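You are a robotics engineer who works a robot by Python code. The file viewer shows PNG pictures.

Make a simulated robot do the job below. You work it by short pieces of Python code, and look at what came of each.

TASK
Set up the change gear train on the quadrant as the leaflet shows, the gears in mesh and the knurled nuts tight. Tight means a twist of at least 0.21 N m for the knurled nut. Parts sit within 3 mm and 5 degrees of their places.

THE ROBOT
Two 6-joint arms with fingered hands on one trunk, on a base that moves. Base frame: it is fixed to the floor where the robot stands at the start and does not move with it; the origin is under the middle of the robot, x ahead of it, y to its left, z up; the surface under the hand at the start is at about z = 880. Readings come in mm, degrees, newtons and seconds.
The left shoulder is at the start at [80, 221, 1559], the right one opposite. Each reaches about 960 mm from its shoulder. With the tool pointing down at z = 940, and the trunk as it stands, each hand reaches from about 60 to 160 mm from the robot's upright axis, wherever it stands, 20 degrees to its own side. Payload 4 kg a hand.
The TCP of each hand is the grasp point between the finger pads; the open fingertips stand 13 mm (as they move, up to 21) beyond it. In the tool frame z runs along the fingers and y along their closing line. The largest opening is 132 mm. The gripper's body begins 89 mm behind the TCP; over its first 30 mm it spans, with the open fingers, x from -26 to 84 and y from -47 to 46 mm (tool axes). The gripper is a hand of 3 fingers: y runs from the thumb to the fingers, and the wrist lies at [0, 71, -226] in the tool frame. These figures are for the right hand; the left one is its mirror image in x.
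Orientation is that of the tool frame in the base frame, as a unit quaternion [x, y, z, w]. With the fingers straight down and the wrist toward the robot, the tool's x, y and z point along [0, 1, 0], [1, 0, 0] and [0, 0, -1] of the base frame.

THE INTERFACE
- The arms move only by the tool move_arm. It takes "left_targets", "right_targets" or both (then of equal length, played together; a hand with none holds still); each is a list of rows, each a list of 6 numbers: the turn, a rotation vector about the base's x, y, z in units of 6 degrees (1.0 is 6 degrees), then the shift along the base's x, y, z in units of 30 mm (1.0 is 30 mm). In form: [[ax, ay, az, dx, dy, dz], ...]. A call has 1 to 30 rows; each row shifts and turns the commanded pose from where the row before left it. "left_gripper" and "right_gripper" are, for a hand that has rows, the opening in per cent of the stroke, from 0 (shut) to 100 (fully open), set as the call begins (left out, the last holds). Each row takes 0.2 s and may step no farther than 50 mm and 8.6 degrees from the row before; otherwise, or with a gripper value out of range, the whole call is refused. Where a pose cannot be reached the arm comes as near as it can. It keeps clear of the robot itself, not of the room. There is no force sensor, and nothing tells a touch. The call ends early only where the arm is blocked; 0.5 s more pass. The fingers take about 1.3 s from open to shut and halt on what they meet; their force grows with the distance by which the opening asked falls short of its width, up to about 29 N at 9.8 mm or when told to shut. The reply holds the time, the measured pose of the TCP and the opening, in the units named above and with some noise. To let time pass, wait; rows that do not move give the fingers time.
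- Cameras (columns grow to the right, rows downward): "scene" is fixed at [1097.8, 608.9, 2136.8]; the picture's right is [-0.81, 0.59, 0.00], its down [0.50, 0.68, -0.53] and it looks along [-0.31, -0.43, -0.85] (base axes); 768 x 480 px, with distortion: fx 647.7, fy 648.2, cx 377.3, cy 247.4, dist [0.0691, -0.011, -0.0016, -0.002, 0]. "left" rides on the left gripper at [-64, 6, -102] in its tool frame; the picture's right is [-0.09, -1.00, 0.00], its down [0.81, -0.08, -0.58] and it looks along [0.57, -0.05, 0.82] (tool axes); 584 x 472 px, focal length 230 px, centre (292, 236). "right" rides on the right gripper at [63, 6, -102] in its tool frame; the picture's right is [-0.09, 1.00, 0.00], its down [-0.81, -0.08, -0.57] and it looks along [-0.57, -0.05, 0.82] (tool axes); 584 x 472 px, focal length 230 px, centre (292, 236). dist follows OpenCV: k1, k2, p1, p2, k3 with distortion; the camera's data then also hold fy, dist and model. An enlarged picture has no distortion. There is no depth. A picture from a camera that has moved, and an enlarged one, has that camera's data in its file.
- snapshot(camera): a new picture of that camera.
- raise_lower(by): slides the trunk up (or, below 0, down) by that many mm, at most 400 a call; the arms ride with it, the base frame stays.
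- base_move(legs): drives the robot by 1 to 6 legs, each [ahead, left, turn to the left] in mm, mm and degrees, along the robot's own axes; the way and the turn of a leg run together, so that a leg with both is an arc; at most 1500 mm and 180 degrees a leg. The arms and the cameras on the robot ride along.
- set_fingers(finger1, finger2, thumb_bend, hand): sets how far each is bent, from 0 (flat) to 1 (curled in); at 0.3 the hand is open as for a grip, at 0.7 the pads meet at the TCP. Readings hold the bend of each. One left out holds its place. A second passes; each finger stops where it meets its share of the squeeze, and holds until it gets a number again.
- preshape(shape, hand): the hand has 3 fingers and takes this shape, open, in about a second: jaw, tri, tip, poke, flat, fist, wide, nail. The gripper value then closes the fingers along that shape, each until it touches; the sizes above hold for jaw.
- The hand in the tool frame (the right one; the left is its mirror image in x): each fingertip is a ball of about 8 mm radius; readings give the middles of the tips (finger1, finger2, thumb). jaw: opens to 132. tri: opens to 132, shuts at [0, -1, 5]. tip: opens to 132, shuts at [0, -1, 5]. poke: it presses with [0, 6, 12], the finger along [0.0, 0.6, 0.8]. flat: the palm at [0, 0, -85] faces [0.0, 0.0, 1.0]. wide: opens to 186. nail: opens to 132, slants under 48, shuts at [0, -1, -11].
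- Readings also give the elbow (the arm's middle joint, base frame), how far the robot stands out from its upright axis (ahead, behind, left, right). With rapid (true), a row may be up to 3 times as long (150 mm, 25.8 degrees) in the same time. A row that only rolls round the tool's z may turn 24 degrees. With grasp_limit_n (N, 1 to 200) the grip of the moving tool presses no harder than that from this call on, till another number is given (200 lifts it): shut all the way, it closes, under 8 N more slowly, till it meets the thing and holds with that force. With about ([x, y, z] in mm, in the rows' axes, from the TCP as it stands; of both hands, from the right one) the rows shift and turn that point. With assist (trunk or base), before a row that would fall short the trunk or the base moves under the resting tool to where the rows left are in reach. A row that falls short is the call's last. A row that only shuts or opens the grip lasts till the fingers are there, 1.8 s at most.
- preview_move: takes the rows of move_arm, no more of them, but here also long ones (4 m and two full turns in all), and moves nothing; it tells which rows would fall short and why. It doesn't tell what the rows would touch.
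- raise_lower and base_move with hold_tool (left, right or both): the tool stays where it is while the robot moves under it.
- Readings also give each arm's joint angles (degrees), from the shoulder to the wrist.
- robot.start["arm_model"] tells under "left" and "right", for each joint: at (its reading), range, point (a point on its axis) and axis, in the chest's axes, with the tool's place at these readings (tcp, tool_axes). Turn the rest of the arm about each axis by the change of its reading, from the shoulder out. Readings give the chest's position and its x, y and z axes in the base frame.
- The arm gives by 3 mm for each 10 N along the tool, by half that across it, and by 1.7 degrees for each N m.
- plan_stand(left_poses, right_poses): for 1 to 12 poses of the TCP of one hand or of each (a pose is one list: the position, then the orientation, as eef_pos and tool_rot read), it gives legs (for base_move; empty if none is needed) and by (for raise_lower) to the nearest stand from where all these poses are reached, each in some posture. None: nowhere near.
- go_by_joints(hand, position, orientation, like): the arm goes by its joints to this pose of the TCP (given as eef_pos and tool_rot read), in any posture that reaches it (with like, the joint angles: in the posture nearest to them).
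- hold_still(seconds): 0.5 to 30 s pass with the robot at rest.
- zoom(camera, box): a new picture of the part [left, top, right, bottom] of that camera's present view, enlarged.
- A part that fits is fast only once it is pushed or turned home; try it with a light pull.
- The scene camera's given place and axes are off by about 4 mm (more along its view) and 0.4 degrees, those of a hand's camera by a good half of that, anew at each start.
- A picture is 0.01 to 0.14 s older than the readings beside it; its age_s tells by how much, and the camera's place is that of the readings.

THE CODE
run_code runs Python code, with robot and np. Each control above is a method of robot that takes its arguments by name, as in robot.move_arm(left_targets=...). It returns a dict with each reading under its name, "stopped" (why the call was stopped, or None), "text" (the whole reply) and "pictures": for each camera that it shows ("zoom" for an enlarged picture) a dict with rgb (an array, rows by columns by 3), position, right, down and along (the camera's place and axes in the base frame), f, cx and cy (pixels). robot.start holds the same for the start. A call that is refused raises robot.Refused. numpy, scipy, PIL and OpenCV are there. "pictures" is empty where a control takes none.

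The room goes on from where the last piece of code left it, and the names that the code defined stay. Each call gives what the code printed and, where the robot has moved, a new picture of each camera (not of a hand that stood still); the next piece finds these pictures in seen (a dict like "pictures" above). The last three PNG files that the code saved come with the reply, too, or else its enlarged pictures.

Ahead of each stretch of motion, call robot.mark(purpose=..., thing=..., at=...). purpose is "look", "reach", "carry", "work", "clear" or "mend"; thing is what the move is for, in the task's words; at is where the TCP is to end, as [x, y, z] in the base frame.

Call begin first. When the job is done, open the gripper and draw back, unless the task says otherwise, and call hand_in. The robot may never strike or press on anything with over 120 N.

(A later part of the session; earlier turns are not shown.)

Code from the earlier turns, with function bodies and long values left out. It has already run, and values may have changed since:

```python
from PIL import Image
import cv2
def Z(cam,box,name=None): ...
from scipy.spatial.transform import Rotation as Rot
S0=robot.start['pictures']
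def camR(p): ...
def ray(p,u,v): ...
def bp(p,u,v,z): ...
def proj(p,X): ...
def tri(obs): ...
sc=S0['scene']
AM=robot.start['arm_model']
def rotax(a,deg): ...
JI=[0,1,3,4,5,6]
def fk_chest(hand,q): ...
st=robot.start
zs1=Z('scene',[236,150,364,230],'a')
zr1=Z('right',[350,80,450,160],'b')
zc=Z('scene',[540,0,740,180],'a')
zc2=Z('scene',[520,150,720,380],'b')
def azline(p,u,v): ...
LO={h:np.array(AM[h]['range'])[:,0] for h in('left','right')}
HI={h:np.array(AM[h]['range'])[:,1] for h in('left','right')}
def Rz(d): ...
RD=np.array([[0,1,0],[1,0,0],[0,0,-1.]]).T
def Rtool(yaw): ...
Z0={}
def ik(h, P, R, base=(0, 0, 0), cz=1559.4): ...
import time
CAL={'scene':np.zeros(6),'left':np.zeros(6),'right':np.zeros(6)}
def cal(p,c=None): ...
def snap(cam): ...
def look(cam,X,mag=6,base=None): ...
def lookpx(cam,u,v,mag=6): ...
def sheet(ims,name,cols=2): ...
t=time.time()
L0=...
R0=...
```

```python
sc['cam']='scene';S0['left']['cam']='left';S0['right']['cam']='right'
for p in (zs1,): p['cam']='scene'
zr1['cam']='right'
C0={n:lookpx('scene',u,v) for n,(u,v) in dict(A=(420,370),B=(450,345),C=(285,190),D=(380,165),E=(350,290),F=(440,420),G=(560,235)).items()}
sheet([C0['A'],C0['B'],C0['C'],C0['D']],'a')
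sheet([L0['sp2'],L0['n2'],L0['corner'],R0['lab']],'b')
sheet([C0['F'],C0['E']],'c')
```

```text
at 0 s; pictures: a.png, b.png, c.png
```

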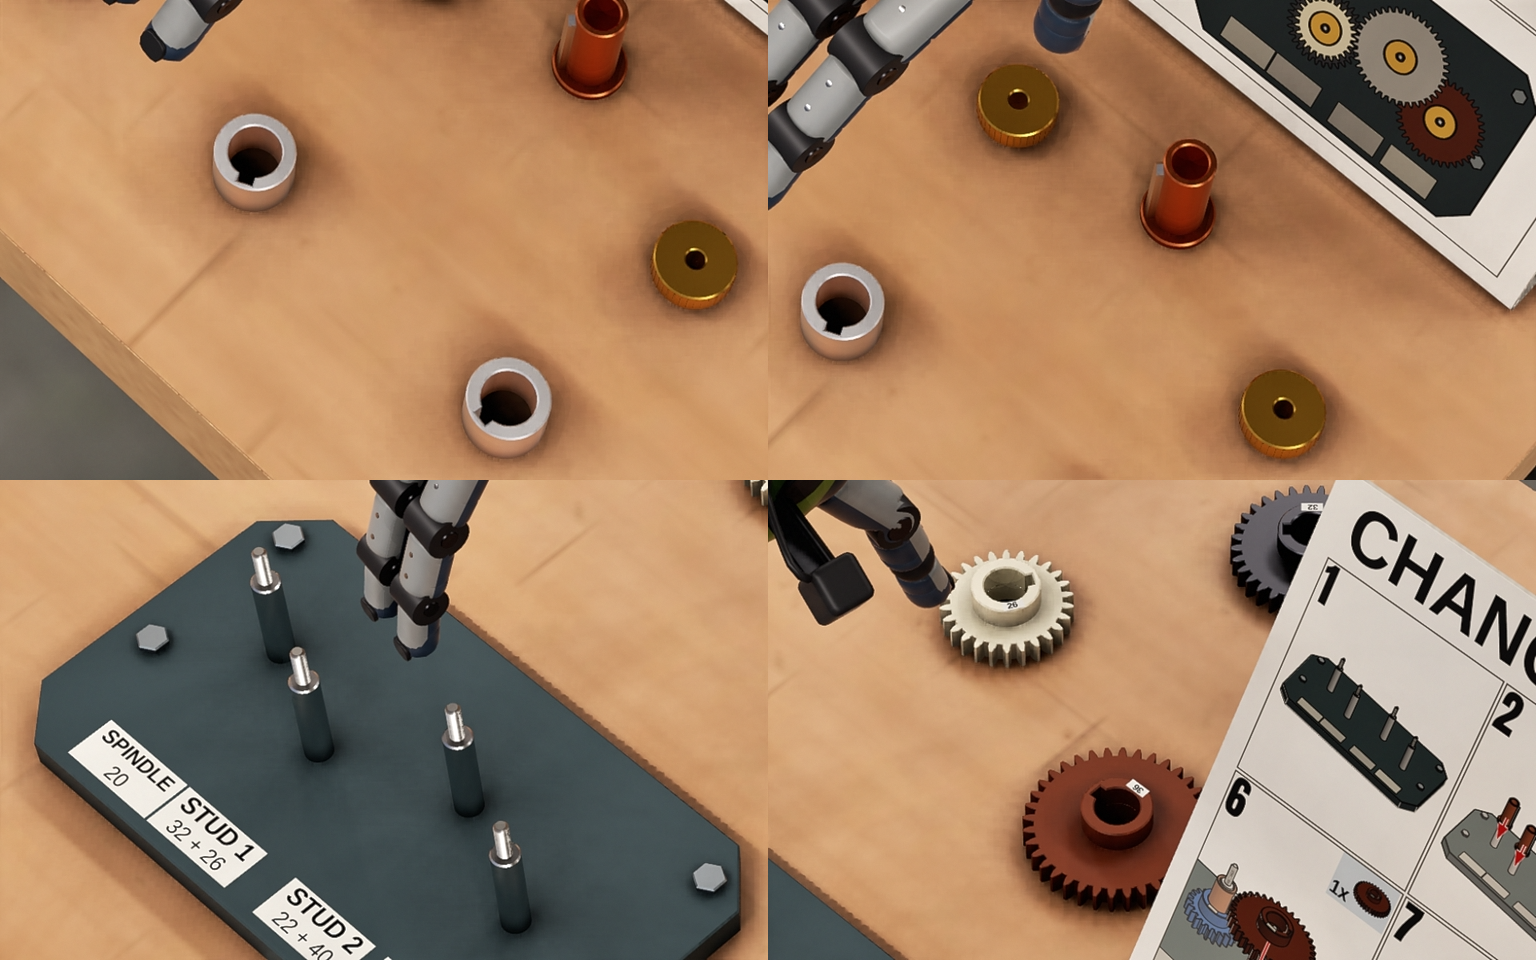

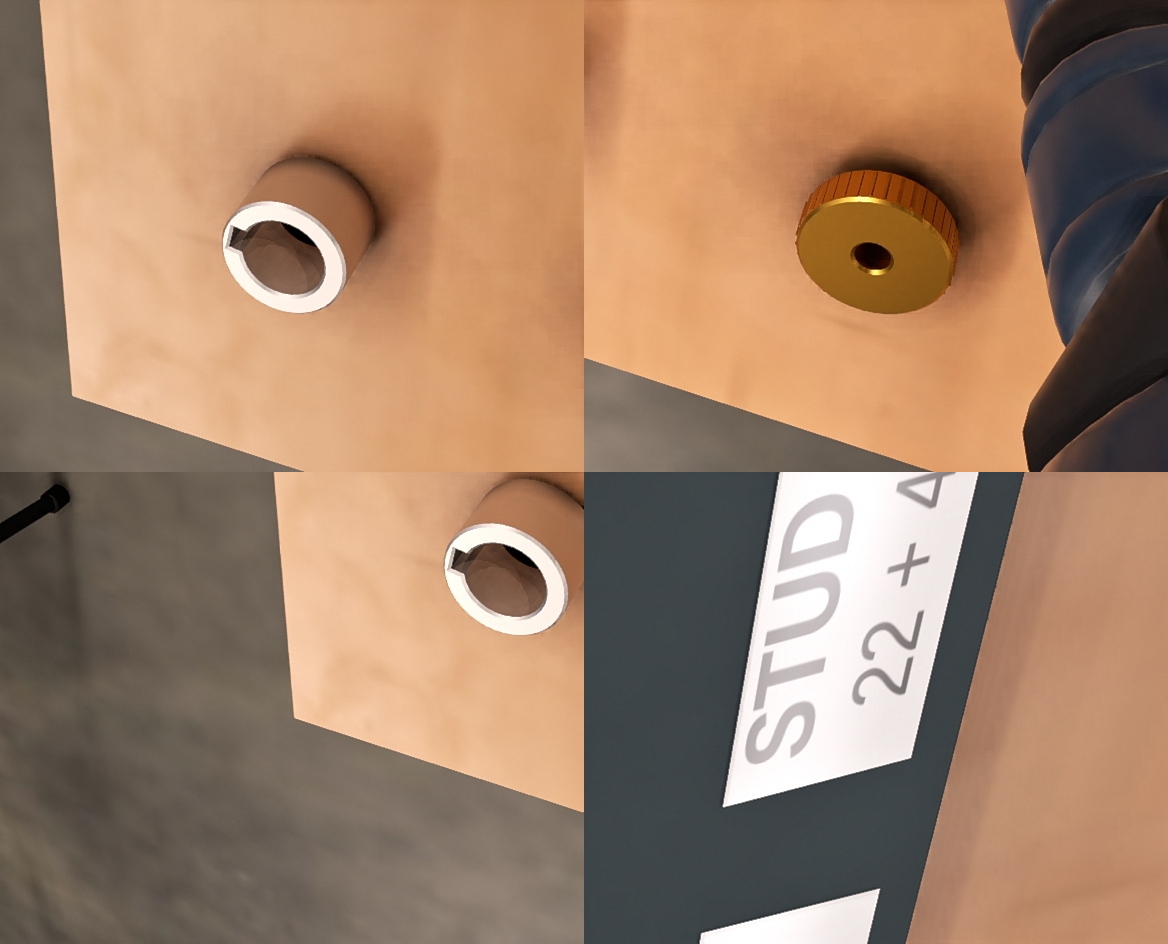

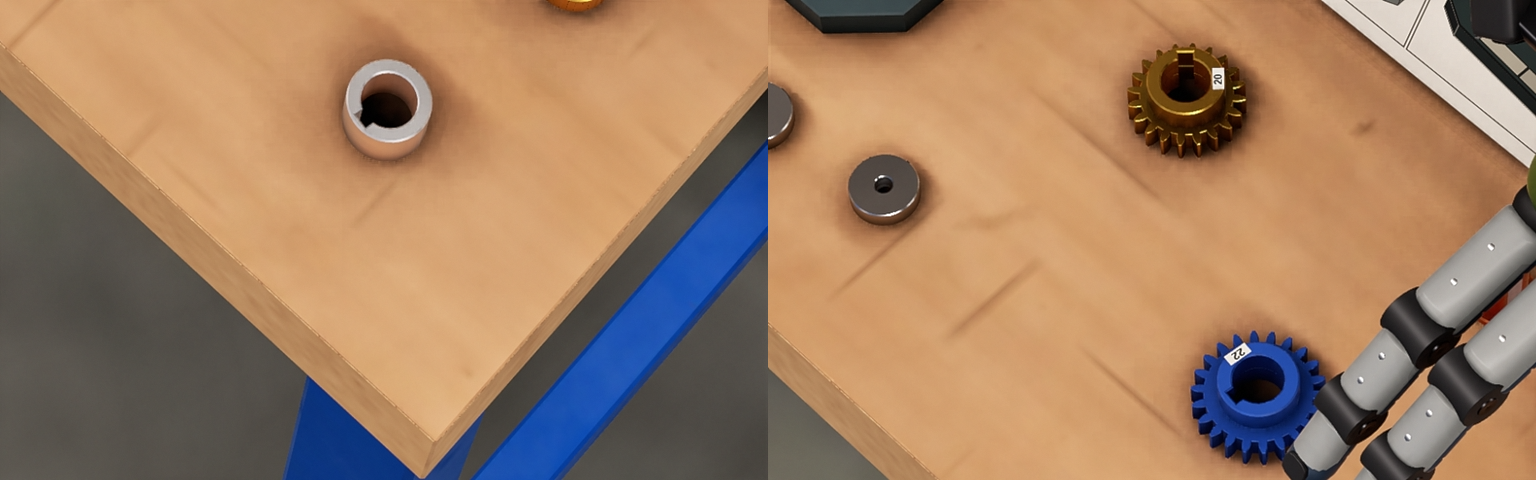

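```python
from scipy.optimize import least_squares
OBS=[] # (name,pic,u,v,sigma_px)
def ob(n,p,u,v,s=1.0): OBS.append((n,p,u,v,s))
for n,a,b in [('sp1',(C0['A'],255,152),(L0['sp1'],282,247)),('sp2',(C0['A'],508,397),(L0['sp2'],285,257)),('n1',(C0['B'],250,99),(L0['n1'],281,247)),('n2',(C0['B'],515,408),(L0['n2'],288,258)),
 ('corner',(C0['F'],433,441),(L0['corner'],294,246)),('s3',(C0['C'],453,228),(zr1,397,350)),('s1',(C0['C'],259,72),(R0['s1'],378,376)),('bolt',(C0['C'],288,56),(R0['bolt'],297,244)),
 ('pc1',(C0['C'],333,40),(R0['bolt'],188,237)),('pc2',(C0['C'],257,41),(R0['bolt'],315,292)),('l2a',(C0['C'],294,398),(R0['lab'],139,334)),('l2b',(C0['C'],253,432),(R0['lab'],327,286)),('g36',(C0['D'],348,326),(R0['g36'],283,248))]:
    ob(n,*a,1.0); ob(n,*b,2.0)
ob('s2',C0['C'],298,172);ob('s4',C0['C'],501,346)
PT={}
def bundle(verbose=True):
    names=sorted({o[0] for o in OBS}); x0=[CAL['scene'],CAL['left'],CAL['right']]
    for n in names:
        o=[(cal(p),u,v) for m,p,u,v,s in OBS if m==n]
        x0.append(PT[n] if n in PT else tri(o)[0] if len(o)>1 else bp(*o[0],955))
    def un(x): return dict(scene=x[:6],left=x[6:12],right=x[12:18]),{n:x[18+3*i:21+3*i] for i,n in enumerate(names)}
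    def f(x):
        c,P=un(x); r=[]
        for n,p,u,v,s in OBS: r+=list((proj(cal(p,c[p['cam']]),P[n])-[u,v])/s)
        r+=list(c['scene']/[3,3,6,.3,.3,.3])+list(c['left']/[1.7,1.7,2.5,.17,.17,.17])+list(c['right']/[1.7,1.7,2.5,.17,.17,.17])
        r+=[(P['corner'][2]-880)/1.0]+[(P[a][2]-P[b][2])/.1 for a,b in [('s1','s2'),('s2','s3'),('s3','s4'),('sp1','sp2'),('n1','n2'),('pc1','pc2'),('l2a','l2b')]]+[(P['l2a'][2]-P['pc1'][2]-.3)/.3]
        return np.array(r)
    s=least_squares(f,np.concatenate(x0)); c,P=un(s.x)
    if verbose:
        print(c); print({k:v.round(1).tolist() for k,v in P.items()}); print(s.fun.round(1))
    return c,P
c,P=bundle(); CAL.update(c); PT.update(P)
print([np.linalg.norm(P[a]-P[b]) for a,b in [('s1','s2'),('s2','s3'),('s3','s4')]])
```

```text
{'scene': array([ 1.93,  0.33,  6.16, -0.05,  0.27,  0.08]), 'left': array([-1.22,  0.93, -1.03, -0.01, -0.08,  0.05]), 'right': array([ 0.09,  1.03, -0.07,  0.01,  0.01, -0.08])}
{'bolt': [695.2, -369.4, 895.5], 'corner': [792.4, 432.6, 879.5], 'g36': [527.9, -164.3, 900.4], 'l2a': [781.2, -224.4, 892.8], 'l2b': [802.7, -220.5, 892.8], 'n1': [657.0, 201.0, 895.4], 'n2': [657.1, 341.8, 895.3], 'pc1': [674.9, -368.3, 892.5], 'pc2': [700.4, -386.0, 892.5], 's1': [727.6, -322.1, 955.6], 's2': [741.3, -271.0, 955.6], 's3': [708.5, -213.6, 955.6], 's4': [723.6, -157.2, 955.6], 'sp1': [753.0, 225.3, 898.6], 'sp2': [738.6, 342.5, 898.6]}
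[-0.2 -0.5 -0.2  0.4  0.   0.3  0.3 -0.3  0.1  0.3  0.1 -0.2 -0.3  0.   0.1  0.4  0.4 -0.2 -0.7 -0.3 -0.3  0.2 -0.2 -0.1  0.1 -0.9  0.3 -0.4  0.   0.  -0.
  0.  -0.1 -0.5  0.1 -0.5  0.   0.1 -0.   0.1  1.2  0.3  0.6  0.7 -0.4  0.3 -0.3 -0.1 -0.4  0.6 -0.3  0.2  0.   0.   0.  -0.   0.6  0.1  1.  -0.2  0.9  0.3
 -0.7  0.5 -0.4 -0.1 -0.5  0.3  0.1  0.6 -0.   0.1  0.  -0.5 -0.5 -0.1 -0.1  0.  -0.1  0.  -0.  -0.1 -0. ]
[np.float64(52.881624417132485), np.float64(66.15979934898647), np.float64(58.39543590739551)]
at 0 s; pictures: none, as the robot has not moved
```

```python
from scipy.ndimage import map_coordinates,gaussian_filter
def circ(c,r,ang,Rm=None):
    a=np.radians(ang); d=np.c_[r*np.cos(a),r*np.sin(a),0*a]
    return np.array(c,float)+(d if Rm is None else d@Rm.T)
def draw(p,items,pts=(),col=(0,255,0)):
    q=cal(p); im=np.ascontiguousarray(p['rgb'].copy())
    for it in items:
        c,r=it[0],it[1]; uv=proj(q,circ(c,r,np.arange(0,360,4),it[2] if len(it)>2 else None))
        for u,v in uv:
            if abs(u)<5000 and abs(v)<5000: cv2.circle(im,(int(round(u*16)),int(round(v*16))),10,col,-1,cv2.LINE_AA,4)
    for X in pts:
        u,v=proj(q,X)
        if abs(u)<5000 and abs(v)<5000: cv2.drawMarker(im,(int(round(u)),int(round(v))),(255,0,255),cv2.MARKER_CROSS,9,1)
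    return im
def edges(p,P3,P3b,w,sig=0.9):
    # strongest edge along the normal of the projected curve
    q=cal(p); uv=np.atleast_2d(proj(q,P3)); t=np.atleast_2d(proj(q,P3b))-uv; t/=np.linalg.norm(t,axis=1)[:,None]; n=np.c_[t[:,1],-t[:,0]]
    if '_g' not in p: p['_g']=np.stack([gaussian_filter(np.sqrt(p['rgb'][...,k].astype(float)+8),sig) for k in range(3)])
    s=np.arange(-w,w+.01,.25); X=uv[:,0,None]+n[:,0,None]*s; Y=uv[:,1,None]+n[:,1,None]*s
    H,W=p['rgb'].shape[:2]; ok=(X.min(1)>1)&(X.max(1)<W-2)&(Y.min(1)>1)&(Y.max(1)<H-2)
    V=np.stack([map_coordinates(g,[Y,X],order=1,mode='nearest') for g in p['_g']])
    G=np.linalg.norm(V[...,4:]-V[...,:-4],axis=0); k=G.argmax(1); g=G.max(1); off=s[2:-2][k]
    ok&=(k>0)&(k<G.shape[1]-1)&(g>0.12)
    return uv+n*off[:,None],n,ok,g
def fitcirc(p,c,r,arc=(0,360),ws=(8,4,2.5),free='xyr',step=3):
    c=np.array(c,float); ang=np.arange(arc[0],arc[1],step); q=cal(p)
    v=dict(x=c[0],y=c[1],z=c[2],r=r)
    for w in ws:
        cc=[v['x'],v['y'],v['z']]
        E,n,ok,g=edges(p,circ(cc,v['r'],ang),circ(cc,v['r'],ang+.5),w)
        def f(x):
            vv=dict(v); vv.update(zip(free,x)); return (((proj(q,circ([vv['x'],vv['y'],vv['z']],vv['r'],ang))-E)*n).sum(1))[ok]
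        s=least_squares(f,[v[k] for k in free],loss='cauchy',f_scale=max(.5,w/5)); v.update(zip(free,s.x))
    return np.array([v['x'],v['y'],v['z']]),v['r'],float(np.median(abs(s.fun))),int(ok.sum())
def bpc(p,u,v,z): return bp(cal(p),u,v,z)
def dist(p,a,b,z): return np.linalg.norm(bpc(p,*a,z)-bpc(p,*b,z))
ims=[]
o=fitcirc(L0['sp1'],PT['sp1'],14);i=fitcirc(L0['sp1'],PT['sp1'],9.2);print('sp',o,i);ims.append(draw(L0['sp1'],[o[:2],i[:2],(o[0]-[0,0,18],o[1])]))
o=fitcirc(L0['n1'],PT['n1'],15);i=fitcirc(L0['n1'],PT['n1'],3.5);print('nut',o,i)
ims.append(draw(L0['n2'],[(PT['n2'],o[1]),(PT['n2'],i[1]),(PT['n2']-[0,0,14],o[1])]))
c=bpc(L0['b0'],355,200,925);o=fitcirc(L0['b0'],c,9,ws=(20,8,3));i=fitcirc(L0['b0'],o[0],6.3);print('bush',o,i);ims.append(draw(L0['b0'],[o[:2],i[:2],(o[0]-[0,0,42],13)]))
o=fitcirc(R0['g36'],PT['g36'],15,ws=(20,8,3));i=fitcirc(R0['g36'],PT['g36'],9.3,ws=(20,8,3));print('g36',o,i);ims.append(draw(R0['g36'],[o[:2],i[:2],(o[0]-[0,0,10],o[1]),(o[0]-[0,0,10],38)]))
c=bpc(zr1,318,305,938);o=fitcirc(zr1,c,6,ws=(10,5,3));print('stud',o);ims.append(draw(zr1,[o[:2],([*o[0][:2],892.5],o[1]),(PT['s3'],2),(PT['s3']-[0,0,1],3)]))
c=bpc(C0['E'],115,185,888);o=fitcirc(C0['E'],c,14);print('washer',o);ims.append(draw(C0['E'],[o[:2],([*o[0][:2],880],o[1])])[:472,:584])
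sheet(ims,'a',3)
```

```text
sp (array([753.27, 225.67, 898.56]), np.float64(13.906481300378678), 0.37635469926854265, 107) (array([753.44, 225.8 , 898.56]), np.float64(9.205644344886986), 0.18778000824964303, 109)
nut (array([657.06, 200.79, 895.35]), np.float64(14.082068984968881), 0.4650165596746698, 87) (array([656.98, 200.96, 895.35]), np.float64(3.253636779668199), 0.2124570192064964, 119)
bush (array([652.95, 130.7 , 925.  ]), np.float64(8.954835585592328), 0.21364805288753402, 117) (array([652.94, 130.7 , 925.  ]), np.float64(6.203505573238547), 0.22302547688754046, 118)
g36 (array([ 527.75, -165.04,  900.39]), np.float64(14.288442592912068), 0.47930952290656936, 92) (array([ 527.62, -164.97,  900.39]), np.float64(9.14205953922967), 0.1540613279584833, 115)
stud (array([ 707.61, -213.23,  938.  ]), np.float64(5.805712831417137), 0.6967583007870288, 99)
washer (array([808.62, -36.45, 888.  ]), np.float64(12.98585779211637), 0.22456290720370922, 118)
at 0 s; pictures: a.png
```

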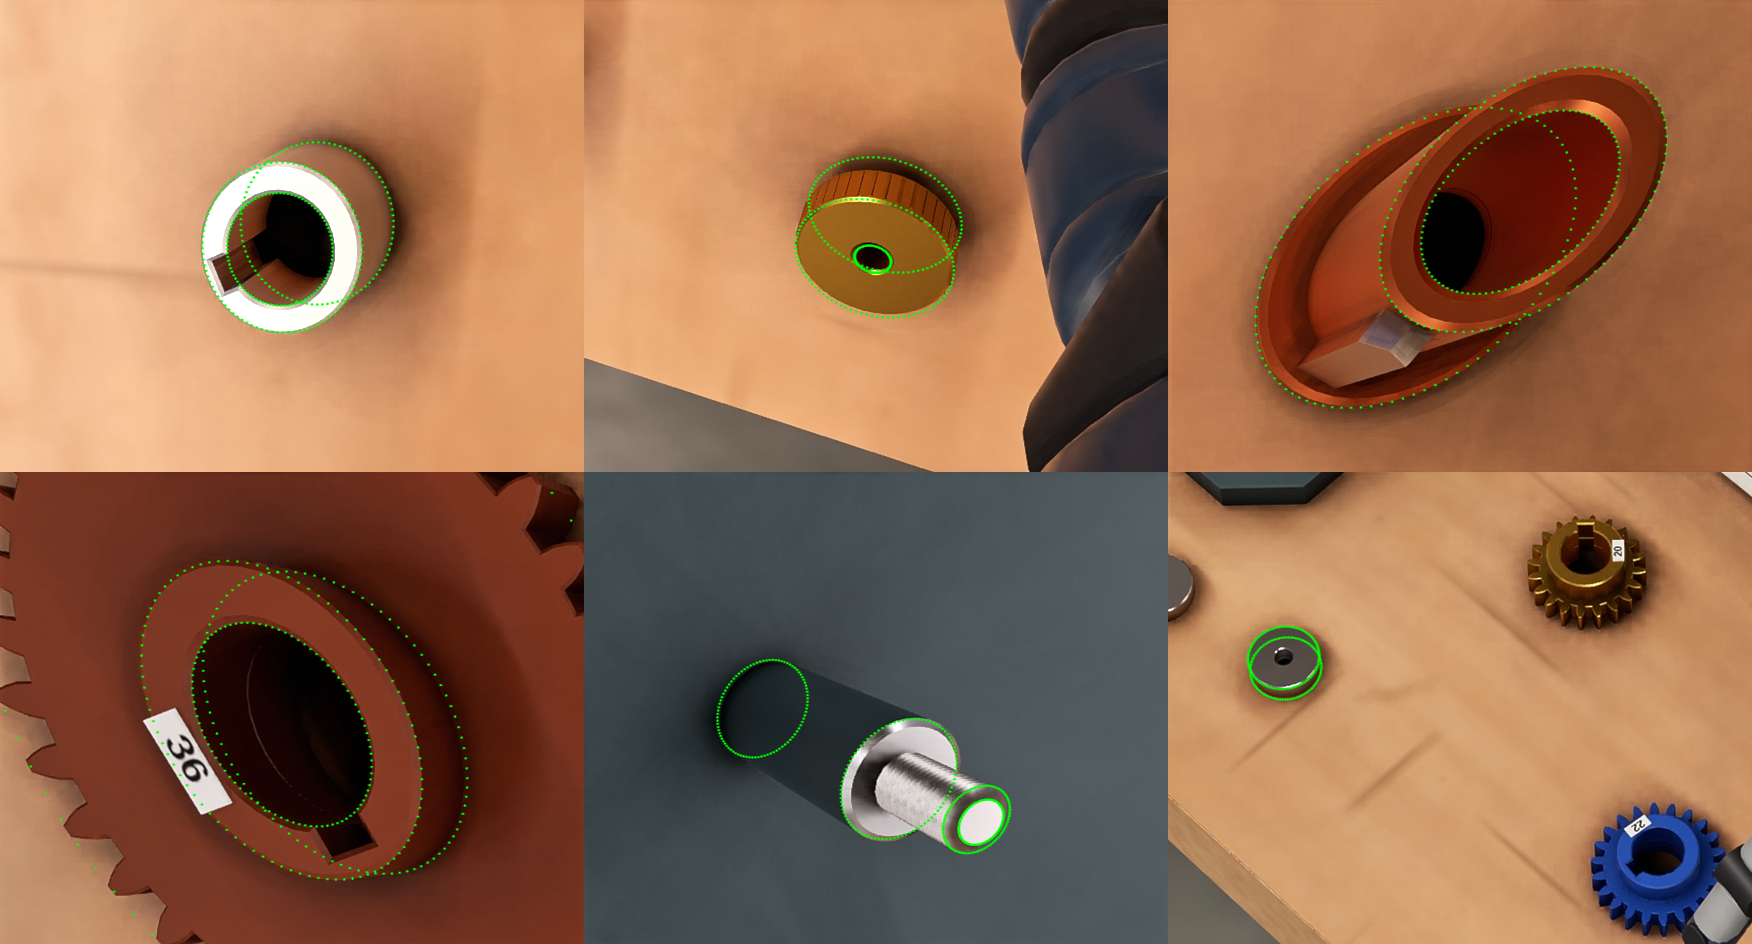

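```python
scq=cal(sc)
FL=bp(scq,362,238,880);FR=bp(scq,510,356,880);BR=bp(scq,563,295,880)
le=(FR-FL)/np.linalg.norm(FR-FL);ln=np.array([le[1],-le[0],0])
TT=[]
for P_,(u,v) in [(FL,(411.5,123)),(FR,(586,243))]:
    o,d=ray(scq,u,v); TT.append(o+d*((P_-o)@le)/(d@le))
print(FL,FR,BR,TT)
lup=TT[0]-FL; lH=np.linalg.norm(lup); lup/=lH; lW=np.linalg.norm(FR-FL)
TC=[bp(scq,u,v,880) for u,v in [(66,102),(448,454),(627,251)]];print(TC)
def dleaf(X):
    X=np.atleast_2d(X)-FL; a=np.clip(X@le,0,lW); b=np.clip(X@lup,0,lH)
    return np.linalg.norm(X-a[:,None]*le-b[:,None]*lup,axis=1)
def spheres(h,P,R,sol):
    q,mg,S,E,W=sol; sx=1 if h=='right' else -1
    L=[(S+(E-S)*t,55) for t in(.5,.7,.85)]+[(E,70)]+[(E+(W-E)*t,r) for t,r in((.2,60),(.35,52),(.5,45),(.65,45),(.8,52))]+[(W,72)]
    for v,r in [((0,35,-180),48),((0,0,-125),50),((sx*65,6,-105),28),((0,50,-60),30),((0,-50,-60),22),((0,25,-15),22),((0,-25,-15),14)]: L.append((np.array(P)+R@np.array(v,float),r))
    return np.array([x for x,r in L]),np.array([r for x,r in L])
def clear(h,P,R,base,cz,mgmin=3):
    best=None
    for s in ik(h,P,R,base,cz):
        if s[1]<mgmin or s[0][3]<8: continue
        X,r=spheres(h,P,R,s); c=(dleaf(X)-r).min()
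        Xb=(X-[base[0],base[1],0])@Rz(base[2])
        dcol=np.linalg.norm(np.maximum(abs(Xb[:,:2]-[-130,0])-[100,125],0),axis=1)-r
        c=min(c,dcol.min())
        if best is None or c>best[0]: best=(c,s)
    return best
POS=dict(b0=(653,131,918),b1=bpc(sc,455,341,880)+[0,0,38],b2=bpc(sc,550,213,880)+[0,0,38],g20=bpc(sc,356,264,900),g22=bpc(sc,368,313,900),g32=bpc(sc,403,133,900),g26=bpc(sc,356,143,900),g36=(528,-165,904),
 sp1=(753,225,896),sp2=(739,342,896),n1=(657,201,895),n2=(657,342,895),n3=bpc(sc,586,260,895),w1=bpc(sc,284,269,888),w2=bpc(sc,305,281,888),w3=bpc(sc,457,153,888),
 s1=(728,-322,945),s4=(724,-157,945))
print({k:np.round(v).tolist() for k,v in POS.items()})
def nyaw(h,P,base,czs=(1587,1520,1450,1380),cm=25,yaws=range(-180,180,20)):
    b=(0,None)
    for cz in czs:
        n=0
        for y in yaws:
            c=clear(h,P,Rtool(y),base,cz)
            if c and c[0]>cm: n+=1
        if n>b[0]: b=(n,cz)
    return b
t=time.time()
for base in [(0,0,0),(36,-221,0),(100,-221,0),(130,-150,0),(100,-100,0),(130,-221,10),(60,-150,-15)]:
    print(base)
    for h in('left','right'): print('  ',h,{k:nyaw(h,P_,base)[0] for k,P_ in POS.items()})
print(time.time()-t)
q=Rot.from_matrix(Rtool(120)).as_quat().tolist()
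for x in (800,900,1000,1100): print(x,robot.plan_stand(right_poses=[[x,-250,930]+q])['text'])
```

```text
[640.66 -57.62 880.  ] [564.2  357.04 880.  ] [375.48 320.68 880.  ] [array([ 490.56,  -85.3 , 1140.16]), array([ 417.92,  330.07, 1142.7 ])]
[array([1010.82, -846.04,  880.  ]), array([793.33, 432.73, 880.  ]), array([180.29, 325.61, 880.  ])]
{'b0': [653, 131, 918], 'b1': [634.0, 265.0, 918.0], 'b2': [245.0, 148.0, 918.0], 'g20': [698.0, 0.0, 900.0], 'g22': [747.0, 113.0, 900.0], 'g32': [382.0, -240.0, 900.0], 'g26': [496.0, -283.0, 900.0], 'g36': [528, -165, 904], 'sp1': [753, 225, 896], 'sp2': [739, 342, 896], 'n1': [657, 201, 895], 'n2': [657, 342, 895], 'n3': [281.0, 292.0, 895.0], 'w1': [830.0, -89.0, 888.0], 'w2': [809.0, -37.0, 888.0], 'w3': [307.0, -117.0, 888.0], 's1': [728, -322, 945], 's4': [724, -157, 945]}
(0, 0, 0)
   left {'b0': 3, 'b1': 3, 'b2': 12, 'g20': 1, 'g22': 2, 'g32': 13, 'g26': 9, 'g36': 5, 'sp1': 0, 'sp2': 2, 'n1': 2, 'n2': 2, 'n3': 1, 'w1': 0, 'w2': 0, 'w3': 14, 's1': 0, 's4': 0}
   right {'b0': 0, 'b1': 0, 'b2': 12, 'g20': 1, 'g22': 0, 'g32': 10, 'g26': 14, 'g36': 6, 'sp1': 0, 'sp2': 0, 'n1': 0, 'n2': 0, 'n3': 10, 'w1': 0, 'w2': 0, 'w3': 13, 's1': 11, 's4': 8}
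(36, -221, 0)
   left {'b0': 4, 'b1': 3, 'b2': 0, 'g20': 2, 'g22': 2, 'g32': 12, 'g26': 17, 'g36': 6, 'sp1': 2, 'sp2': 0, 'n1': 2, 'n2': 2, 'n3': 8, 'w1': 0, 'w2': 0, 'w3': 14, 's1': 6, 's4': 5}
   right {'b0': 0, 'b1': 0, 'b2': 12, 'g20': 1, 'g22': 0, 'g32': 12, 'g26': 14, 'g36': 5, 'sp1': 0, 'sp2': 0, 'n1': 0, 'n2': 0, 'n3': 0, 'w1': 0, 'w2': 0, 'w3': 14, 's1': 12, 's4': 10}
(100, -221, 0)
   left {'b0': 8, 'b1': 5, 'b2': 5, 'g20': 4, 'g22': 5, 'g32': 13, 'g26': 14, 'g36': 5, 'sp1': 2, 'sp2': 2, 'n1': 3, 'n2': 4, 'n3': 6, 'w1': 4, 'w2': 1, 'w3': 12, 's1': 8, 's4': 8}
   right {'b0': 0, 'b1': 0, 'b2': 14, 'g20': 4, 'g22': 0, 'g32': 13, 'g26': 13, 'g36': 5, 'sp1': 0, 'sp2': 0, 'n1': 0, 'n2': 0, 'n3': 1, 'w1': 2, 'w2': 0, 'w3': 14, 's1': 13, 's4': 13}
(130, -150, 0)
   left {'b0': 1, 'b1': 4, 'b2': 2, 'g20': 7, 'g22': 5, 'g32': 12, 'g26': 18, 'g36': 5, 'sp1': 6, 'sp2': 6, 'n1': 7, 'n2': 5, 'n3': 5, 'w1': 3, 'w2': 4, 'w3': 12, 's1': 5, 's4': 9}
   right {'b0': 1, 'b1': 0, 'b2': 13, 'g20': 5, 'g22': 0, 'g32': 12, 'g26': 12, 'g36': 6, 'sp1': 0, 'sp2': 0, 'n1': 0, 'n2': 0, 'n3': 6, 'w1': 7, 'w2': 6, 'w3': 14, 's1': 17, 's4': 12}
(100, -100, 0)
   left {'b0': 6, 'b1': 7, 'b2': 7, 'g20': 4, 'g22': 5, 'g32': 14, 'g26': 13, 'g36': 6, 'sp1': 6, 'sp2': 4, 'n1': 8, 'n2': 5, 'n3': 0, 'w1': 0, 'w2': 2, 'w3': 12, 's1': 1, 's4': 7}
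   right {'b0': 1, 'b1': 0, 'b2': 17, 'g20': 4, 'g22': 1, 'g32': 12, 'g26': 13, 'g36': 5, 'sp1': 0, 'sp2': 0, 'n1': 0, 'n2': 0, 'n3': 8, 'w1': 6, 'w2': 4, 'w3': 12, 's1': 12, 's4': 15}
(130, -221, 10)
   left {'b0': 8, 'b1': 4, 'b2': 0, 'g20': 4, 'g22': 4, 'g32': 14, 'g26': 14, 'g36': 5, 'sp1': 2, 'sp2': 4, 'n1': 2, 'n2': 4, 'n3': 4, 'w1': 2, 'w2': 2, 'w3': 12, 's1': 8, 's4': 9}
   right {'b0': 1, 'b1': 0, 'b2': 12, 'g20': 7, 'g22': 1, 'g32': 13, 'g26': 12, 'g36': 5, 'sp1': 0, 'sp2': 0, 'n1': 0, 'n2': 0, 'n3': 4, 'w1': 8, 'w2': 7, 'w3': 12, 's1': 14, 's4': 12}
(60, -150, -15)
   left {'b0': 4, 'b1': 8, 'b2': 1, 'g20': 5, 'g22': 5, 'g32': 12, 'g26': 16, 'g36': 5, 'sp1': 5, 'sp2': 3, 'n1': 5, 'n2': 3, 'n3': 7, 'w1': 2, 'w2': 2, 'w3': 13, 's1': 7, 's4': 9}
   right {'b0': 0, 'b1': 0, 'b2': 10, 'g20': 0, 'g22': 0, 'g32': 13, 'g26': 14, 'g36': 6, 'sp1': 0, 'sp2': 0, 'n1': 0, 'n2': 0, 'n3': 4, 'w1': 0, 'w2': 0, 'w3': 14, 's1': 11, 's4': 8}
3.5737626552581787
800 legs: [[225.0, -75.0, 0.0]]
by: -100.0
900 legs: [[225.0, -75.0, 0.0]]
by: -300.0
1000 legs: [[225.0, -75.0, 0.0], [0.0, 0.0, 30.0]]
by: -300.0
1100 legs: [[1125.0, 225.0, 0.0], [0.0, 0.0, -15.0]]
by: 0.0
at 0 s; pictures: scene
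```

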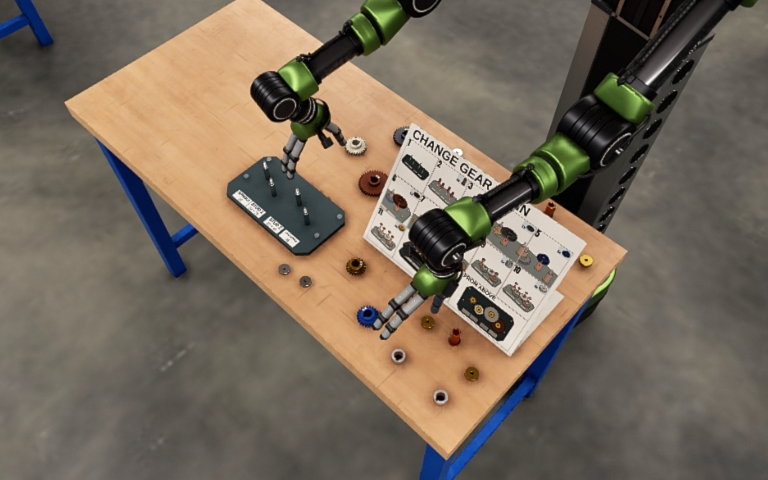

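```python
POS['h1']=(320,50,905);POS['h2']=(340,200,905)
czs=(1587,1550,1510,1470,1430,1390)
res=[]
t=time.time()
for bx in (110,140,170,200):
  for by in (-250,-200,-150,-100,-50):
    for hd in (-20,-10,0,10):
        base=(bx,by,hd)
        if bx*.986+by*.164>185: continue
        l={k:nyaw('left',POS[k],base,czs)[0] for k in('b0','b1','g22','g20','sp1','sp2','n1','n2','s1','s4','n3','b2','h2')}
        r={k:nyaw('right',POS[k],base,czs)[0] for k in('s1','s4','w1','w2','g20','n3','b2','h1','h2','w3','g32')}
        sc_=min([l[k] for k in('b0','b1','g22','sp1','sp2','n1','n2','s1','s4')]+[max(l['n3'],r['n3']),max(l['b2'],r['b2']),r['w1'],r['w2']])
        res.append((sc_,r['s1']+r['s4'],base,l,r))
res.sort(key=lambda x:(-x[0],-x[1]))
for x in res[:10]: print(x)
print(time.time()-t)
```

```text
(4, 30, (140, -200, 10), {'b0': 7, 'b1': 6, 'g22': 5, 'g20': 5, 'sp1': 4, 'sp2': 4, 'n1': 5, 'n2': 4, 's1': 7, 's4': 10, 'n3': 4, 'b2': 0, 'h2': 0}, {'s1': 14, 's4': 16, 'w1': 10, 'w2': 8, 'g20': 8, 'n3': 5, 'b2': 18, 'h1': 13, 'h2': 7, 'w3': 12, 'g32': 13})
(4, 29, (110, -150, 0), {'b0': 4, 'b1': 7, 'g22': 5, 'g20': 6, 'sp1': 5, 'sp2': 4, 'n1': 7, 'n2': 5, 's1': 6, 's4': 9, 'n3': 5, 'b2': 4, 'h2': 0}, {'s1': 15, 's4': 14, 'w1': 5, 'w2': 6, 'g20': 5, 'n3': 6, 'b2': 17, 'h1': 11, 'h2': 7, 'w3': 13, 'g32': 13})
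(4, 25, (140, -100, 10), {'b0': 6, 'b1': 6, 'g22': 5, 'g20': 4, 'sp1': 6, 'sp2': 4, 'n1': 8, 'n2': 4, 's1': 4, 's4': 7, 'n3': 0, 'b2': 7, 'h2': 3}, {'s1': 12, 's4': 13, 'w1': 12, 'w2': 7, 'g20': 7, 'n3': 8, 'b2': 14, 'h1': 9, 'h2': 8, 'w3': 13, 'g32': 8})
(3, 31, (110, -200, 0), {'b0': 6, 'b1': 7, 'g22': 4, 'g20': 5, 'sp1': 4, 'sp2': 4, 'n1': 5, 'n2': 4, 's1': 7, 's4': 8, 'n3': 5, 'b2': 5, 'h2': 0}, {'s1': 18, 's4': 13, 'w1': 4, 'w2': 3, 'g20': 4, 'n3': 4, 'b2': 12, 'h1': 13, 'h2': 7, 'w3': 14, 'g32': 12})
(3, 28, (110, -100, 0), {'b0': 3, 'b1': 3, 'g22': 5, 'g20': 4, 'sp1': 8, 'sp2': 4, 'n1': 6, 'n2': 5, 's1': 3, 's4': 8, 'n3': 3, 'b2': 7, 'h2': 0}, {'s1': 14, 's4': 14, 'w1': 6, 'w2': 4, 'g20': 5, 'n3': 8, 'b2': 16, 'h1': 11, 'h2': 8, 'w3': 12, 'g32': 12})
(3, 28, (140, -150, 10), {'b0': 6, 'b1': 7, 'g22': 5, 'g20': 4, 'sp1': 6, 'sp2': 3, 'n1': 5, 'n2': 4, 's1': 4, 's4': 8, 'n3': 1, 'b2': 6, 'h2': 0}, {'s1': 12, 's4': 16, 'w1': 11, 'w2': 9, 'g20': 8, 'n3': 7, 'b2': 17, 'h1': 9, 'h2': 7, 'w3': 12, 'g32': 12})
(3, 27, (170, -250, 10), {'b0': 3, 'b1': 7, 'g22': 5, 'g20': 8, 'sp1': 4, 'sp2': 4, 'n1': 5, 'n2': 3, 's1': 10, 's4': 11, 'n3': 5, 'b2': 5, 'h2': 2}, {'s1': 12, 's4': 15, 'w1': 9, 'w2': 8, 'g20': 6, 'n3': 0, 'b2': 14, 'h1': 13, 'h2': 5, 'w3': 14, 'g32': 13})
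(2, 33, (110, -50, 0), {'b0': 4, 'b1': 2, 'g22': 5, 'g20': 4, 'sp1': 6, 'sp2': 6, 'n1': 7, 'n2': 6, 's1': 2, 's4': 6, 'n3': 0, 'b2': 5, 'h2': 4}, {'s1': 15, 's4': 18, 'w1': 5, 'w2': 4, 'g20': 4, 'n3': 9, 'b2': 12, 'h1': 11, 'h2': 9, 'w3': 14, 'g32': 7})
(2, 32, (110, -200, 10), {'b0': 6, 'b1': 5, 'g22': 5, 'g20': 3, 'sp1': 4, 'sp2': 2, 'n1': 4, 'n2': 4, 's1': 7, 's4': 6, 'n3': 4, 'b2': 0, 'h2': 0}, {'s1': 18, 's4': 14, 'w1': 7, 'w2': 6, 'g20': 6, 'n3': 4, 'b2': 18, 'h1': 13, 'h2': 7, 'w3': 12, 'g32': 13})
(2, 31, (110, -100, 10), {'b0': 9, 'b1': 8, 'g22': 4, 'g20': 3, 'sp1': 4, 'sp2': 4, 'n1': 6, 'n2': 3, 's1': 2, 's4': 6, 'n3': 0, 'b2': 6, 'h2': 4}, {'s1': 14, 's4': 17, 'w1': 8, 'w2': 5, 'g20': 6, 'n3': 8, 'b2': 14, 'h1': 9, 'h2': 8, 'w3': 14, 'g32': 7})
45.601091384887695
at 0 s; pictures: none, as the robot has not moved
```

```python
def table(h,P,base,czs=(1587,1550,1510,1470,1430,1390),yaws=range(-180,181,15)):
    print('   yaw '+''.join('%5d'%y for y in yaws))
    for cz in czs:
        row=''
        for y in yaws:
            c=clear(h,P,Rtool(y),base,cz); row+='    .' if c is None else '%5d'%min(c[0],99)
        print('  ',cz,row[0:])
B=(125,-165,0)
for h,k in [('left','b0'),('left','b1'),('left','s1'),('left','s4'),('right','b2'),('right','s1'),('right','s4')]:
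    print(h,k);table(h,POS[k],B)
p=L0['b0']
print('b0 key',bpc(p,232,345,920)-[653,130.7,0],bpc(p,152,370,884)-[653,130.7,0])
pb1=look('scene',POS['b1']);pb2=look('scene',POS['b2'])
def crop(p,X,w=80,s=4,items=(),pts=()):
    u,v=proj(cal(p),X); M=np.array([[s,0,-s*(u-w)],[0,s,-s*(v-w)]],float)
    q=dict(p);q.pop('_g',None); q['rgb']=cv2.warpAffine(p['rgb'],M,(int(2*w*s),int(2*w*s)),flags=cv2.INTER_CUBIC)
    q['f']=p['f']*s;q['cx']=(p['cx']-(u-w))*s;q['cy']=(p['cy']-(v-w))*s
    if 'fy' in q:q['fy']=p['fy']*s
    return q
cb1=crop(pb1,POS['b1']-[0,0,15]);cb2=crop(pb2,POS['b2']-[0,0,15]);sheet([cb1,cb2],'a')
```

```text
left b0
   yaw  -180 -165 -150 -135 -120 -105  -90  -75  -60  -45  -30  -15    0   15   30   45   60   75   90  105  120  135  150  165  180
   1587   -15    .  -14   -8   -3   -3    3    8   13   23   32    .    .    .    .   32   27   16    9    7   -2   -4   -5  -12  -15
   1550   -28    .  -26  -19  -19  -23  -14  -15  -13    .    .    .    .    .    .    .    .  -10  -15  -11  -21  -21  -15  -24  -28
   1510   -37    .  -34  -26  -27  -43  -28  -34  -40    .    .    .    .    .    .    .    .    .  -38  -23  -39  -33  -22  -32  -37
   1470   -43    .  -40  -32  -21  -36  -37  -29    .    .    .    .    .    .    .    .    .    .  -35  -31  -41  -26  -28  -38  -43
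   1430   -42    .  -44  -37  -25  -29  -44    .    .    .    .    .    .    .    .    .    .    .    .  -38  -34  -21  -33  -42  -42
   1390     .    .  -42  -40  -28  -24  -40    .    .    .    .    .    .    .    .    .    .    .    .  -43  -30  -24  -36  -44    .
left b1
   yaw  -180 -165 -150 -135 -120 -105  -90  -75  -60  -45  -30  -15    0   15   30   45   60   75   90  105  120  135  150  165  180
   1587    -7   -9    .   -3   -4   -2    6    8   16   28   37   33   29   29   31   36   43   40   27   17   12    2   -2   -1   -7
   1550   -18  -20    .  -16  -22  -22  -11  -15  -11    0    2    .    .    .    .    .    .    .   -1   -9   -9  -17  -20  -16  -18
   1510   -25  -28    .  -23  -34  -40  -24  -37  -37  -25    .    .    .    .    .    .    .    .    .  -36  -26  -35  -36  -25  -25
   1470   -31  -34    .  -26  -27  -40  -33  -33  -51    .    .    .    .    .    .    .    .    .    .  -41  -29  -44  -31  -25  -31
   1430   -36  -38    .  -30  -20  -33  -40  -24  -41    .    .    .    .    .    .    .    .    .    .    .  -37  -37  -24  -30  -36
   1390   -39  -42    .  -33  -23  -29  -44  -29    .    .    .    .    .    .    .    .    .    .    .    .  -42  -32  -23  -33  -39
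left s1
   yaw  -180 -165 -150 -135 -120 -105  -90  -75  -60  -45  -30  -15    0   15   30   45   60   75   90  105  120  135  150  165  180
   1587    99    .    .    .    .    .    .    .    .    .    .    .    .    .    .    .    .    .    .   99   95   89   92   99   99
   1550    75   97    .    .    .    .    .    .    .    .    .    .    .    .    .    .    .    .   81   59   50   49    .   62   75
   1510    43   58   78   99    .    .    .    .    .    .    .    .    .    .    .    .    .   57   32   19   15   18    .   32   43
   1470    22   35   43   59   98    .    .    .    .    .    .    .    .    .    .    .   35   14   -3  -11  -10   -4    .   12   22
   1430    14   24   23   29   45   85    .    .    .    .    .    .    .    .    .   16  -10  -18  -28  -30  -22  -12    .    5   14
   1390    17   24   19   17   21   36   78    .    .    .    .    .    .    .    5  -27  -40  -29  -31  -26  -15    .    .   11   17
left s4
   yaw  -180 -165 -150 -135 -120 -105  -90  -75  -60  -45  -30  -15    0   15   30   45   60   75   90  105  120  135  150  165  180
   1587    21   26   35   43   57   79   99    .    .    .    .    .    .    .    .   99   84   62   48   35   28   25   22   20   21
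   1550     1    6   11   15   26   40   55   79    .    .    .    .    .    .   86   61   40   24   15    8    2    1    3    .    1
   1510   -17  -12  -12  -10    0    5   14   29    .    .    .    .    .    .   32   19    3  -10  -15  -18  -24  -21    .    .  -17
   1470   -33  -25  -28  -31  -21  -22  -19    .    .    .    .    .    .    .    .  -17  -28  -42  -40  -38  -48  -36    .    .  -33
   1430   -40  -27  -26  -33  -27  -36    .    .    .    .    .    .    .    .    .    .  -47  -55  -37  -47  -41  -29    .    .  -40
   1390   -39  -25  -18  -24  -23    .    .    .    .    .    .    .    .    .    .    .    .  -45  -37  -50  -35  -28    .    .  -39
right b2
   yaw  -180 -165 -150 -135 -120 -105  -90  -75  -60  -45  -30  -15    0   15   30   45   60   75   90  105  120  135  150  165  180
   1587    29   31   34   38   43   48    .   59   65   71   73   63   58   57    .    .    .    .    .    .    .    .   30   29   29
   1550    30   32   35   39   43   48    .   58   63   70   73   63   58   57   60   69    .    .    .    .   43   36   32   30   30
   1510    30   32   35   39   43   47    .   57   63   69   73   63   58   57   60    .    .    .    .    .    .   37   33   30   30
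   1470    31   32   35   39   43   48    .   57   63   69   73   63   58   57    .    .    .    .    .    .    .    .    .   31   31
   1430    30   32   35   39   43   48    .   58   64   70   73   63   58    .    .    .    .    .    .    .    .    .    .   31   30
   1390    30   31   34   38   43   48    .   59   65   71   73   63   58    .    .    .    .    .    .    .    .    .    .    .   30
right s1
   yaw  -180 -165 -150 -135 -120 -105  -90  -75  -60  -45  -30  -15    0   15   30   45   60   75   90  105  120  135  150  165  180
   1587    99   99   99   99   99   99   99   99   99   99   99   99    .    .   99   99   99   99   99   99   99   99   99   99   99
   1550     .   99   99   99   99   99   99   99   99   99    .    .    .    .    .    .   99   99   99   99   99   99   99   99    .
   1510     .    .   99   99   99   99   99   99   99    .    .    .    .    .    .    .    .   99   99   99   99   99   99   99    .
   1470     .    .   99   99   99   99   99   99    .    .    .    .    .    .    .    .    .    .   99   99   99   99   99   99    .
   1430     .    .   99   99   99   99   99    .    .    .    .    .    .    .    .    .    .    .   99   99   99   99   99   99    .
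   1390     .    .   99   99   99   99   99    .    .    .    .    .    .    .    .    .    .    .    .   99   99   99   99   99    .
right s4
   yaw  -180 -165 -150 -135 -120 -105  -90  -75  -60  -45  -30  -15    0   15   30   45   60   75   90  105  120  135  150  165  180
   1587    98   99    .   99   99   99   99   99   99    .    .    .    .    .    .    .    .    .    .   99   92   88   87   91   98
   1550    97   99    .   99   99   99   99   99   99   96   95    .    .    .    .    .    .   94   99   93   85   82   82   89   97
   1510    94   99    .   99   99   99   99   99   99   96   95    .    .    .    .    .    .   94   86   80   75   76   77   85   94
   1470    92    .    .   99   99   99   99   99   99   96    .    .    .    .    .    .    .    .   75   72   69   72   74   82   92
   1430    90    .    .   99   99   99   99   99   99    .    .    .    .    .    .    .    .    .    .   68   66   68   71   80   90
   1390    89    .    .   99   99   99   99   99    .    .    .    .    .    .    .    .    .    .    .    .   63   66   69   78   89
b0 key [  2.4    9.82 920.  ] [  3.32   9.82 884.  ]
at 0 s; pictures: a.png
```

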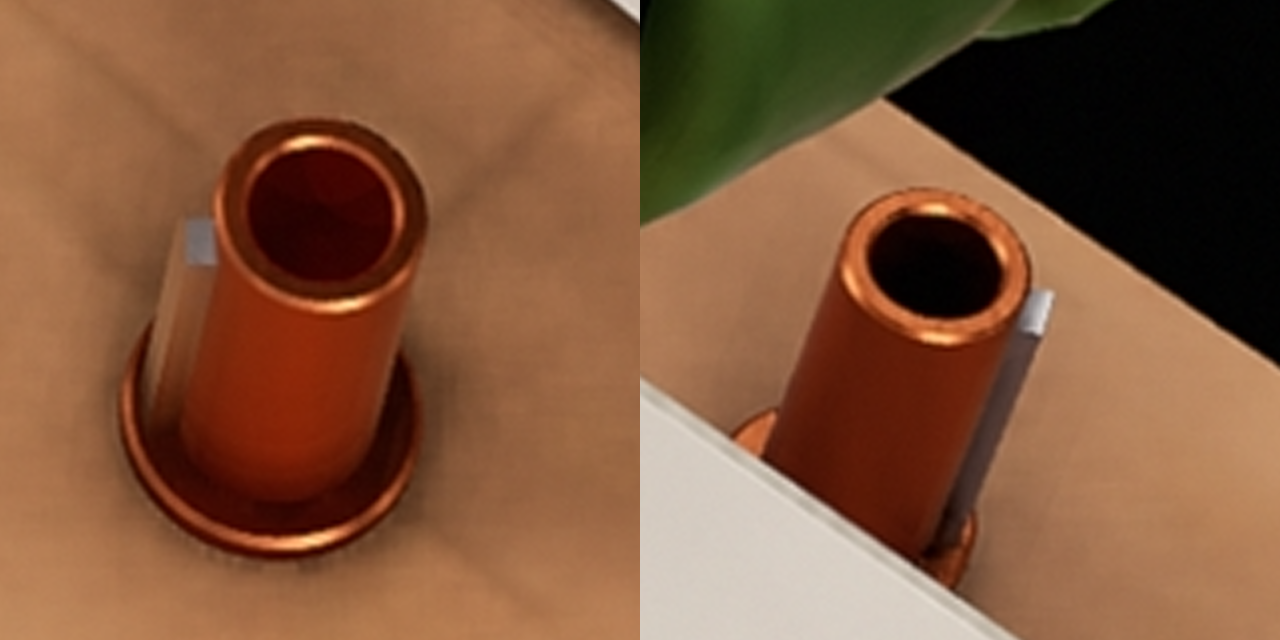

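```python
def spheres(h,P,R,sol):
    q,mg,S,E,W=sol; sx=1 if h=='right' else -1
    ax=np.cross(E-S,W-E); hz=(W-S)*[1,1,0]; ax=np.cross(hz,[0,0,1.]); ax/=np.linalg.norm(ax)
    fd=rotax(ax,6.1)@(W-E); fd/=np.linalg.norm(fd)      # true forearm axis
    ud=rotax(ax,-6.0)@(E-S); ud/=np.linalg.norm(ud)
    L=[(S+ud*t,r) for t,r in((150,42),(200,42),(250,42),(300,55))]+[(E,62)]+[(W-fd*t,r) for t,r in((330,50),(300,52),(270,52),(240,48),(215,45),(190,35),(160,35),(130,35),(100,48),(70,52))]+[(W,66)]
    for v,r in [((0,35,-180),45),((0,0,-125),48),((sx*68,6,-108),24),((0,45,-60),28),((0,-45,-60),20),((0,22,-15),22),((0,-22,-15),14)]: L.append((np.array(P)+R@np.array(v,float),r))
    return np.array([x for x,r in L]),np.array([r for x,r in L])
def drawsph(p,X,r):
    q=cal(p); im=np.ascontiguousarray(p['rgb'].copy())
    for x,rr in zip(X,r):
        u,v=proj(q,x); d=(x-q['position'])@q['along']; cv2.circle(im,(int(u),int(v)),int(rr*q['f']/d),(255,255,0),1,cv2.LINE_AA)
    return im
ims=[]
for h,box in [('left',[380,0,768,330]),('right',[230,0,480,190])]:
    R=Rot.from_quat(st[h+'_tool_rot']).as_matrix(); s=ik(h,st[h+'_eef_pos'],R)[0]; X,r=spheres(h,st[h+'_eef_pos'],R,s)
    p=robot.zoom(camera='scene',box=box)['pictures']['zoom'];p['cam']='scene'; ims.append(drawsph(p,X,r)); print(X[4:16])
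sheet(ims,'a')
```

```text
[[ 338.1   220.53 1279.32]
 [ 352.04  220.51 1243.4 ]
 [ 382.    220.47 1244.88]
 [ 411.96  220.43 1246.35]
 [ 441.93  220.39 1247.83]
 [ 466.9   220.36 1249.06]
 [ 491.87  220.32 1250.29]
 [ 521.83  220.28 1251.77]
 [ 551.79  220.24 1253.25]
 [ 581.76  220.2  1254.72]
 [ 611.72  220.16 1256.2 ]
 [ 681.64  220.06 1259.65]]
[[ 388.27 -230.95 1335.88]
 [ 390.39 -231.01 1297.4 ]
 [ 419.32 -231.98 1289.5 ]
 [ 448.25 -232.94 1281.61]
 [ 477.18 -233.9  1273.72]
 [ 501.28 -234.7  1267.14]
 [ 525.39 -235.5  1260.57]
 [ 554.31 -236.47 1252.67]
 [ 583.24 -237.43 1244.78]
 [ 612.17 -238.39 1236.89]
 [ 641.1  -239.35 1229.  ]
 [ 708.59 -241.6  1210.58]]
at 0 s; pictures: a.png
```

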